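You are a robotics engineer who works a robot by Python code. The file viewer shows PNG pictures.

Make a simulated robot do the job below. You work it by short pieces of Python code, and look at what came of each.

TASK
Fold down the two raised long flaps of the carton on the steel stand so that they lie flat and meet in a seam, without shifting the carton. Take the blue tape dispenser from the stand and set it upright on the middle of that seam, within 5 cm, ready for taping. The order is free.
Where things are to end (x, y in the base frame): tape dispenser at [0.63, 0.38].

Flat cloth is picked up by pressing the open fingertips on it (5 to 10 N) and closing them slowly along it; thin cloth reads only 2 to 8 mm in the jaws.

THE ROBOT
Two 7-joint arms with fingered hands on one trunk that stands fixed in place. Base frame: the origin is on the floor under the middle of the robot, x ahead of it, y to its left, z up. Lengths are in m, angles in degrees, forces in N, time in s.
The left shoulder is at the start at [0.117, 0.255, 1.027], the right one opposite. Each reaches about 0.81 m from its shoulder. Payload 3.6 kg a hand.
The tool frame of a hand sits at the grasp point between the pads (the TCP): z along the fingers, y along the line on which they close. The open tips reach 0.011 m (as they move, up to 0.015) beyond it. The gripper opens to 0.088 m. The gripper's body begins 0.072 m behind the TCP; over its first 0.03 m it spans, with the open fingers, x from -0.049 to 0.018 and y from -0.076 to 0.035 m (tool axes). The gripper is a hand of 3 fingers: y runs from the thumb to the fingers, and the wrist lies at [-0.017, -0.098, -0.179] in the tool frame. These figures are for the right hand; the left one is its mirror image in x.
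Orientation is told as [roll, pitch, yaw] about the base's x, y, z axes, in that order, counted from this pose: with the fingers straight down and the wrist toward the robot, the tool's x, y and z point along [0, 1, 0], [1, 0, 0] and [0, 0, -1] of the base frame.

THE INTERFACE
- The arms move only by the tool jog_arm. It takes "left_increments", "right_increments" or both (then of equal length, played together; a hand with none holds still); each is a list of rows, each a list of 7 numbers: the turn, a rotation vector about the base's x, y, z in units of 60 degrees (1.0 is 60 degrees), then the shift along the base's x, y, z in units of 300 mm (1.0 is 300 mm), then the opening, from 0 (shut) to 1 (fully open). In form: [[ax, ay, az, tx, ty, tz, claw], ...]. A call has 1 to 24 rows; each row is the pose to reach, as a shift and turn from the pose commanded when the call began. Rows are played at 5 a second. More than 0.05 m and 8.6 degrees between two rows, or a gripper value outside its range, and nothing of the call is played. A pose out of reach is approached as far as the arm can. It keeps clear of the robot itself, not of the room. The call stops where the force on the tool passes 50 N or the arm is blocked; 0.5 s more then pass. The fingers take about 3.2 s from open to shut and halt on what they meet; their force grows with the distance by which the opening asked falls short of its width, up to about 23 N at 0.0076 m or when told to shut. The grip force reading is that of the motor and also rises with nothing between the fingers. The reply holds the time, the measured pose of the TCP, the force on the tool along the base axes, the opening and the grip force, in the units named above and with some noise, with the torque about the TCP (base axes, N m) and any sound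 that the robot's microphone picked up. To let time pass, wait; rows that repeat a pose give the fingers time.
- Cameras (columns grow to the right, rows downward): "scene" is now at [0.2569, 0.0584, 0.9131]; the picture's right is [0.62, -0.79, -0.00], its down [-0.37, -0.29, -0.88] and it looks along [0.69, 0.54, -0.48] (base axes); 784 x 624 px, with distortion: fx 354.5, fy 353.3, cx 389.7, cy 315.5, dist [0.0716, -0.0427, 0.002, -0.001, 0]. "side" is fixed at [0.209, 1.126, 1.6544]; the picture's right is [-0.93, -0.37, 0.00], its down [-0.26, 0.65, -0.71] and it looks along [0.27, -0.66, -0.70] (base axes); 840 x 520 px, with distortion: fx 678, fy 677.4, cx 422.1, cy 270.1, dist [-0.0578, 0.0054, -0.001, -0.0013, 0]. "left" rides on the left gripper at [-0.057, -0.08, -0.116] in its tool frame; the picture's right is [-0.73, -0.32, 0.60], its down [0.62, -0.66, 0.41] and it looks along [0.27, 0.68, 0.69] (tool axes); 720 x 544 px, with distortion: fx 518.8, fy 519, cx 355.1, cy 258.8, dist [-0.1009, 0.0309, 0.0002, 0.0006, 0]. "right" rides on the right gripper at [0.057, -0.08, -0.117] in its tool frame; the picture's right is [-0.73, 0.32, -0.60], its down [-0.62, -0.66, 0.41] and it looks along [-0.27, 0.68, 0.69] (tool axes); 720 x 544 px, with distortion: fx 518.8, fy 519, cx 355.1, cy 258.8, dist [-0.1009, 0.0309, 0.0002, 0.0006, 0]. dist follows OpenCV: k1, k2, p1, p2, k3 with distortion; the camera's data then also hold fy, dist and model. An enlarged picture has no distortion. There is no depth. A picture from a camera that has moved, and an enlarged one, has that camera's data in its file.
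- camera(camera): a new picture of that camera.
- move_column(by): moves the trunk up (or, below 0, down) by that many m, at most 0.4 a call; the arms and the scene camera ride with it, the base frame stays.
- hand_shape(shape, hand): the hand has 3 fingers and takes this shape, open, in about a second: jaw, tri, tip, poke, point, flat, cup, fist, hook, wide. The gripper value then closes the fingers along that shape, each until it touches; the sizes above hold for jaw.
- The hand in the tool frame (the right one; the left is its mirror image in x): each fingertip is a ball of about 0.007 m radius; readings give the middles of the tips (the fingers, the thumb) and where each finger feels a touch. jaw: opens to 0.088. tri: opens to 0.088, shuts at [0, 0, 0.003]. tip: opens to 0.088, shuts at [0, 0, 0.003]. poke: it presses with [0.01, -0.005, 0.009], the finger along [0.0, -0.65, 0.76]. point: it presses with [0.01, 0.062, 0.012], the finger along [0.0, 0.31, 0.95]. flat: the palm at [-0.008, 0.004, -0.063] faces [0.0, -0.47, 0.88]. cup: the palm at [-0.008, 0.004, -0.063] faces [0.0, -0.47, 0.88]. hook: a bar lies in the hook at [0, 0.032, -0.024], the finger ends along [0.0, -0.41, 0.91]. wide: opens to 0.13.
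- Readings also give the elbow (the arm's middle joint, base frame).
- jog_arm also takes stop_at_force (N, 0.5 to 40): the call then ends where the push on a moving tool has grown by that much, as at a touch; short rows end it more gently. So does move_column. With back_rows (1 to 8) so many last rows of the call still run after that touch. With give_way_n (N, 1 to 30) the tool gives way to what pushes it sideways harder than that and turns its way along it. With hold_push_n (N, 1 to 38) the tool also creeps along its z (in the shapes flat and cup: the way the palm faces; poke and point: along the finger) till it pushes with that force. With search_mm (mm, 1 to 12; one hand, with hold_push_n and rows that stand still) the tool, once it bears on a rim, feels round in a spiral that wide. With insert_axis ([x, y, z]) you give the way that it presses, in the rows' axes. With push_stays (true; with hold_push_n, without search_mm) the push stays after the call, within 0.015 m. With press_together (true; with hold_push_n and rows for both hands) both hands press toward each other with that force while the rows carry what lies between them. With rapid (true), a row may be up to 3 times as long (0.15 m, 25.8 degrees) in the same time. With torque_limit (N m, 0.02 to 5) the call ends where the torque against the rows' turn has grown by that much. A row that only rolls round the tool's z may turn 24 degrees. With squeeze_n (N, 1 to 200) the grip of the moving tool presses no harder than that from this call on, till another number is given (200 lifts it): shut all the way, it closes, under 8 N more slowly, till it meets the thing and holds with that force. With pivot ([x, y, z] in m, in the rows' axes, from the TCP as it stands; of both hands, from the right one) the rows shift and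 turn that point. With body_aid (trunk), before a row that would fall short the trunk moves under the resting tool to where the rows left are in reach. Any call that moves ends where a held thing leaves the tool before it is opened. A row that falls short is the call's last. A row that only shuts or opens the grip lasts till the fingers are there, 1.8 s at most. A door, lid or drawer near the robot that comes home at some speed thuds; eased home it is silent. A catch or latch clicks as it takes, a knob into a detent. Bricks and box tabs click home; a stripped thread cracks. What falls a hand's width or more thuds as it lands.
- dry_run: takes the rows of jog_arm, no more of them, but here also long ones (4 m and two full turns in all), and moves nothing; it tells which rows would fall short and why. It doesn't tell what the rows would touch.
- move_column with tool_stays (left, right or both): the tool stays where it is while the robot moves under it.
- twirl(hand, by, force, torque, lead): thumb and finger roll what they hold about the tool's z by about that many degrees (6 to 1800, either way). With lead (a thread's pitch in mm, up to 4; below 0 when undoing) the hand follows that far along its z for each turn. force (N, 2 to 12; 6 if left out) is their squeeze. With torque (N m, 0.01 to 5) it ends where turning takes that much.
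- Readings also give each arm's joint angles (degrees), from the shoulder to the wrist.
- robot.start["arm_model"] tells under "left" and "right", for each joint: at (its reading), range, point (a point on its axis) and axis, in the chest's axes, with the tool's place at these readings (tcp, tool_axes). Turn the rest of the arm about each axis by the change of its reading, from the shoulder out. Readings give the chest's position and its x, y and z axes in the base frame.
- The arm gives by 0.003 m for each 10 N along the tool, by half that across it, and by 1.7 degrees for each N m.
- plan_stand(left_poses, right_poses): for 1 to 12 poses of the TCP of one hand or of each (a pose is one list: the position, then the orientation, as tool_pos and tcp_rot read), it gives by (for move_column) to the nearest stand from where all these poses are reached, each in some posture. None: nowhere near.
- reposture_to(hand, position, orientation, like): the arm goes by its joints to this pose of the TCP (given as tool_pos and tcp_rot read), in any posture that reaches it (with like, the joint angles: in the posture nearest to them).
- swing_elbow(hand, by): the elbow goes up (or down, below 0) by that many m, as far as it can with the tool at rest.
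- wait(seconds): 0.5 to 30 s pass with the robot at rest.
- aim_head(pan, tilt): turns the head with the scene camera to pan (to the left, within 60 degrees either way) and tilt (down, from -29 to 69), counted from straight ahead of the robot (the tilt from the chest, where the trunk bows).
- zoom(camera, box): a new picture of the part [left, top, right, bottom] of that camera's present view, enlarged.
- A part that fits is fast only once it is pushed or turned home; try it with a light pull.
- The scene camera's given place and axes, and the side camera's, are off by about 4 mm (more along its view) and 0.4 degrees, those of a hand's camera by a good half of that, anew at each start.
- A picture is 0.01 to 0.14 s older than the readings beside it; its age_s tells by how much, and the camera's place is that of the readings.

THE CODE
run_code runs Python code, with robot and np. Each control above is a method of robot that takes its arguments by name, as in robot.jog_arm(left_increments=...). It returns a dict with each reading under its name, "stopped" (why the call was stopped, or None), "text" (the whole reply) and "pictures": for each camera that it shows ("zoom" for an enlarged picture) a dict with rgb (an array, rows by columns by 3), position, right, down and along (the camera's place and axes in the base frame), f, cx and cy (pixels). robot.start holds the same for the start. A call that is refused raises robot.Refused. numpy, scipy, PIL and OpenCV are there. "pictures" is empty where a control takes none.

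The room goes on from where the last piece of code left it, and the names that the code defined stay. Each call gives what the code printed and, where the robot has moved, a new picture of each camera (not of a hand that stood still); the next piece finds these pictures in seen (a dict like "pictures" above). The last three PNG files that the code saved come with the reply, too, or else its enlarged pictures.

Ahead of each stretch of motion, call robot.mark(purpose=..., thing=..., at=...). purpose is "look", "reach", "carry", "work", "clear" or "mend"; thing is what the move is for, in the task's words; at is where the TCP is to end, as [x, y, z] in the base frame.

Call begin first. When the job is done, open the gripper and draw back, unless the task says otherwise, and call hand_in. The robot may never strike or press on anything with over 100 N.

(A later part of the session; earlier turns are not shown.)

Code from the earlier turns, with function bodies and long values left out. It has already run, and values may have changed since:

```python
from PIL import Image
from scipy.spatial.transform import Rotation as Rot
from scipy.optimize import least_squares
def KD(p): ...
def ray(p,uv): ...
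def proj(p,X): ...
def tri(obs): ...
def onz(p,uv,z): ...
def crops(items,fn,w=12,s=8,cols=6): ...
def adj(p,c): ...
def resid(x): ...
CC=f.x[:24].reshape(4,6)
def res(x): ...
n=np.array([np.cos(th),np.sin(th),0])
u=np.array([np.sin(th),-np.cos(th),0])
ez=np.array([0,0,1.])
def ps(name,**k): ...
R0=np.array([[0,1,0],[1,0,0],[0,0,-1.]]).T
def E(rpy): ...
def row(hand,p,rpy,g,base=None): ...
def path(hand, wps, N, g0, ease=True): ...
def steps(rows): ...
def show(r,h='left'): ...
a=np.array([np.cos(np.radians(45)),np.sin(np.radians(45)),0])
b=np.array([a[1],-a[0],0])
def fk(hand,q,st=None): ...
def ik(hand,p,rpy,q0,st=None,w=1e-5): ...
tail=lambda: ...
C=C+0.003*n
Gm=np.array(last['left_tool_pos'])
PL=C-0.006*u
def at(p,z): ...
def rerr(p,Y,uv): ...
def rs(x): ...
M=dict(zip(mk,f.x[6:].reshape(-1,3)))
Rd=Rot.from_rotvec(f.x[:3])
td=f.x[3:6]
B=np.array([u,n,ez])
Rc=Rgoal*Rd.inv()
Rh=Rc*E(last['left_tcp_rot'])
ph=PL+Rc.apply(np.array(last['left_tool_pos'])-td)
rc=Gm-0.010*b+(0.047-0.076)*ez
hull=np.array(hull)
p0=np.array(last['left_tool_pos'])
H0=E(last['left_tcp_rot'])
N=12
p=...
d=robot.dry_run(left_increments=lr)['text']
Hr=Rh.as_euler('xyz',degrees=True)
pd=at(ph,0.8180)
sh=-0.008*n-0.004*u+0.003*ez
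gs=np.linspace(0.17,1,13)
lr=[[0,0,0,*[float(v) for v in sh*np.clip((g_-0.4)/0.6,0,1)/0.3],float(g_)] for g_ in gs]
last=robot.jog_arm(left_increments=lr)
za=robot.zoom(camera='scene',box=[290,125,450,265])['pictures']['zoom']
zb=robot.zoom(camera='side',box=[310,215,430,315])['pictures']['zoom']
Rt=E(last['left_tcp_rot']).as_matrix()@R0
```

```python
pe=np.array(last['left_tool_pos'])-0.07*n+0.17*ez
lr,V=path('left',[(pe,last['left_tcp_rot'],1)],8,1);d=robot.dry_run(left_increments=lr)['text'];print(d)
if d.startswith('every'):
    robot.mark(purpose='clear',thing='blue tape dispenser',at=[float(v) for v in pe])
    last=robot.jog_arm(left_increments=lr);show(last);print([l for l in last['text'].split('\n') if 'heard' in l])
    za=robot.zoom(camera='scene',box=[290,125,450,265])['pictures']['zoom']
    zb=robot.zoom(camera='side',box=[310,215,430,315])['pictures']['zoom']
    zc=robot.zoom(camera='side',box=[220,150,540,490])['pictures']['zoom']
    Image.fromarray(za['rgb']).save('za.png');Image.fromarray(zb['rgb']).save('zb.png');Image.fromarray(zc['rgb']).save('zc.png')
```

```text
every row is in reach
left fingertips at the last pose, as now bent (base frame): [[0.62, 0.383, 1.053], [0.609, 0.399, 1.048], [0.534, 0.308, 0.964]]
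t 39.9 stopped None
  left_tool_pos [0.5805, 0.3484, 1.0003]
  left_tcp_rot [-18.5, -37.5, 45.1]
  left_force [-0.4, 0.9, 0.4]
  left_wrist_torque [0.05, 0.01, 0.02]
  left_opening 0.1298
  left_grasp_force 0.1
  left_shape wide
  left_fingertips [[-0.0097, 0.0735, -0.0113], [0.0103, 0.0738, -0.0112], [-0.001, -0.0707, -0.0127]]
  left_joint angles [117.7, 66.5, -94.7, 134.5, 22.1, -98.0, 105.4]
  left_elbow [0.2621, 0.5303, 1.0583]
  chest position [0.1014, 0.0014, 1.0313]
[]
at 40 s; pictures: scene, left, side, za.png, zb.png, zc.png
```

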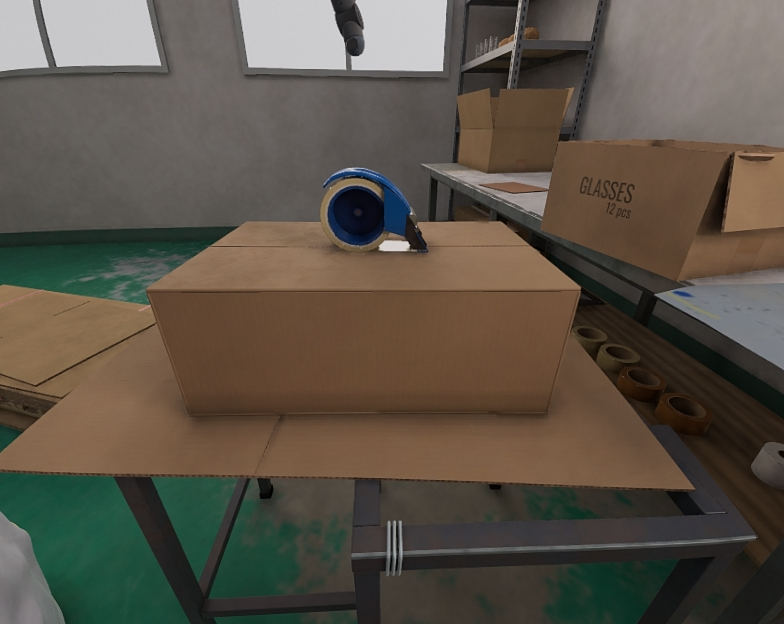

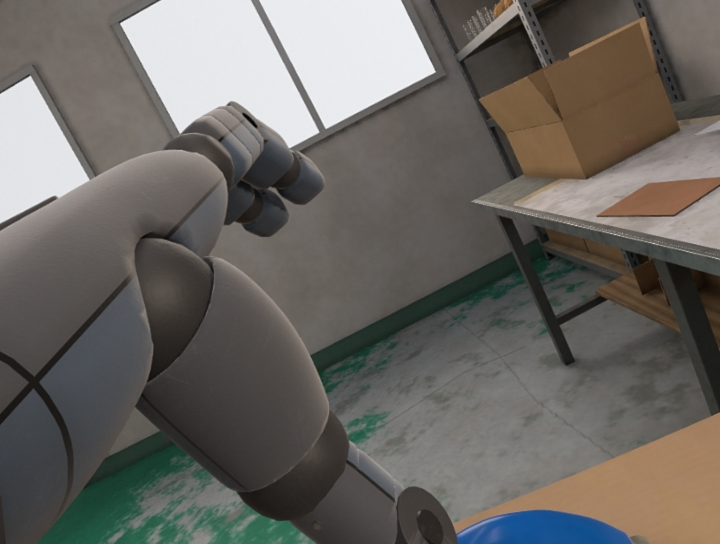

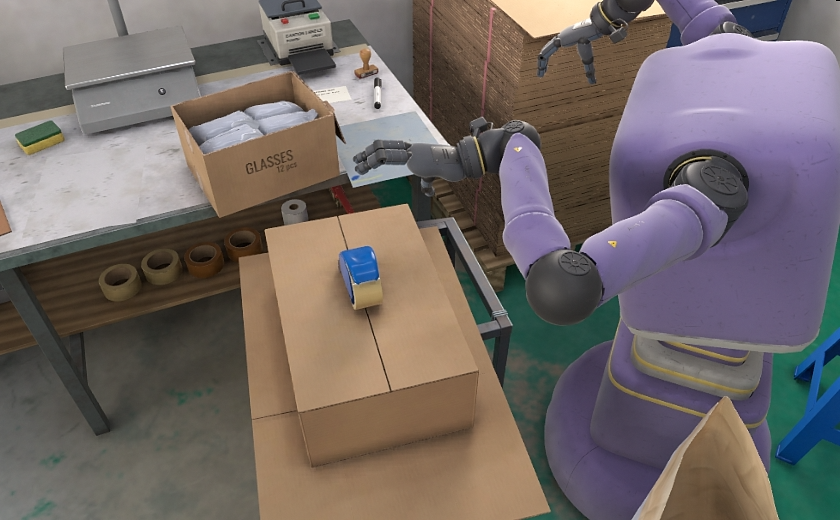

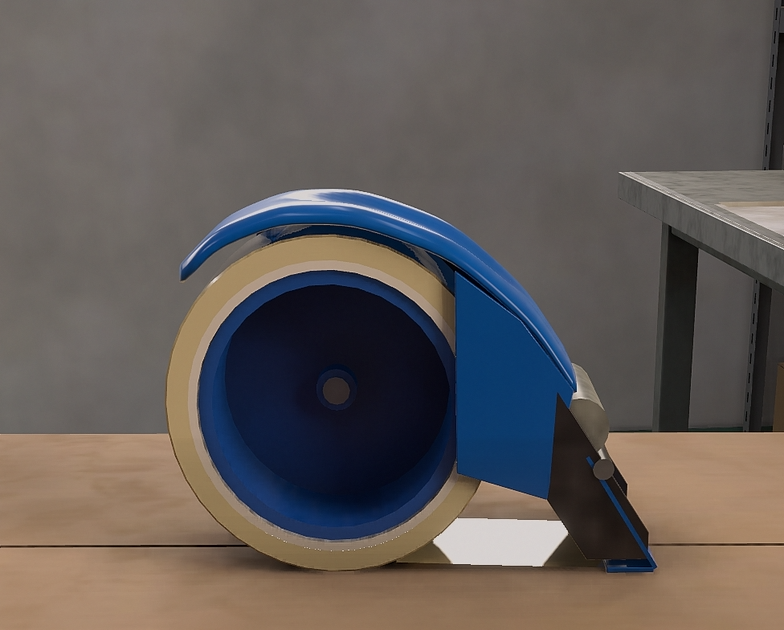

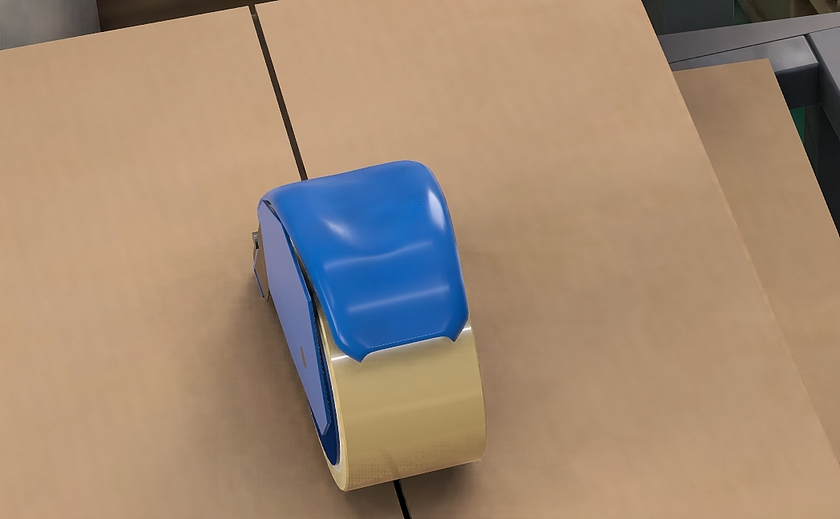

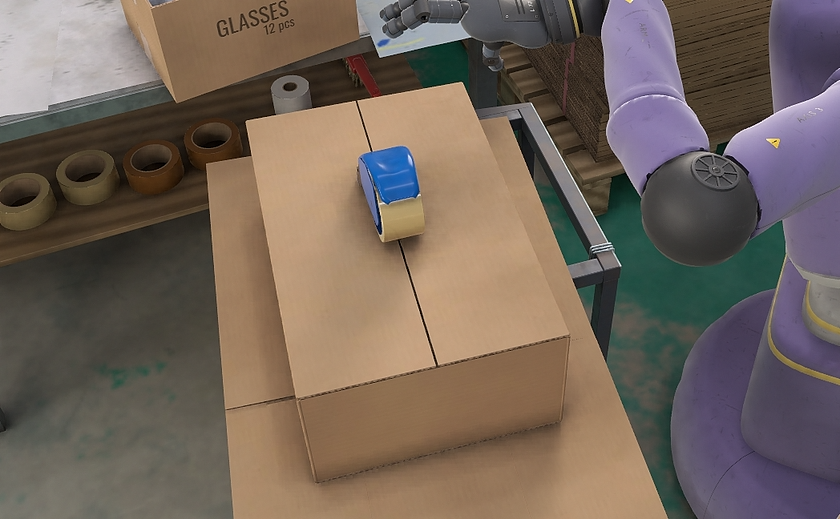

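```python
zaq=adj(za,CC[0]);zbq=adj(zb,CC[1])
o2=[(zaq,k,uv) for k,uv in dict(hn=(182,280),npt=(455,271),npb=(458,473),bc=(548,498),bt=(557,393),foot=(656,570)).items()]+[(zbq,k,uv) for k,uv in dict(hf=(360,362),hn=(455,342)).items()]
f=least_squares(lambda x:np.concatenate([rerr(p,Rot.from_rotvec(x[:3]).apply(M[k]-Gm)+x[3:],uv) for p,k,uv in o2]),np.r_[0,0,0,PL])
Rf=Rot.from_rotvec(f.x[:3]);ctr=f.x[3:]+Rf.apply(0.012*b)
print('centre',ctr,'off target',np.linalg.norm(ctr[:2]-[0.63,0.38]),'tilt',np.degrees(np.arccos(Rf.apply(ez)[2])),'heading vs seam',np.degrees(np.arcsin(Rf.apply(b)@n)))
```

```text
centre [0.6382 0.3769 0.8356] off target 0.00873902487899126 tilt 0.6387316454818297 heading vs seam 1.9036090036756548
at 40 s; pictures: none, as the robot has not moved
```

Request:
hand_in()

```text
Handed in.
```

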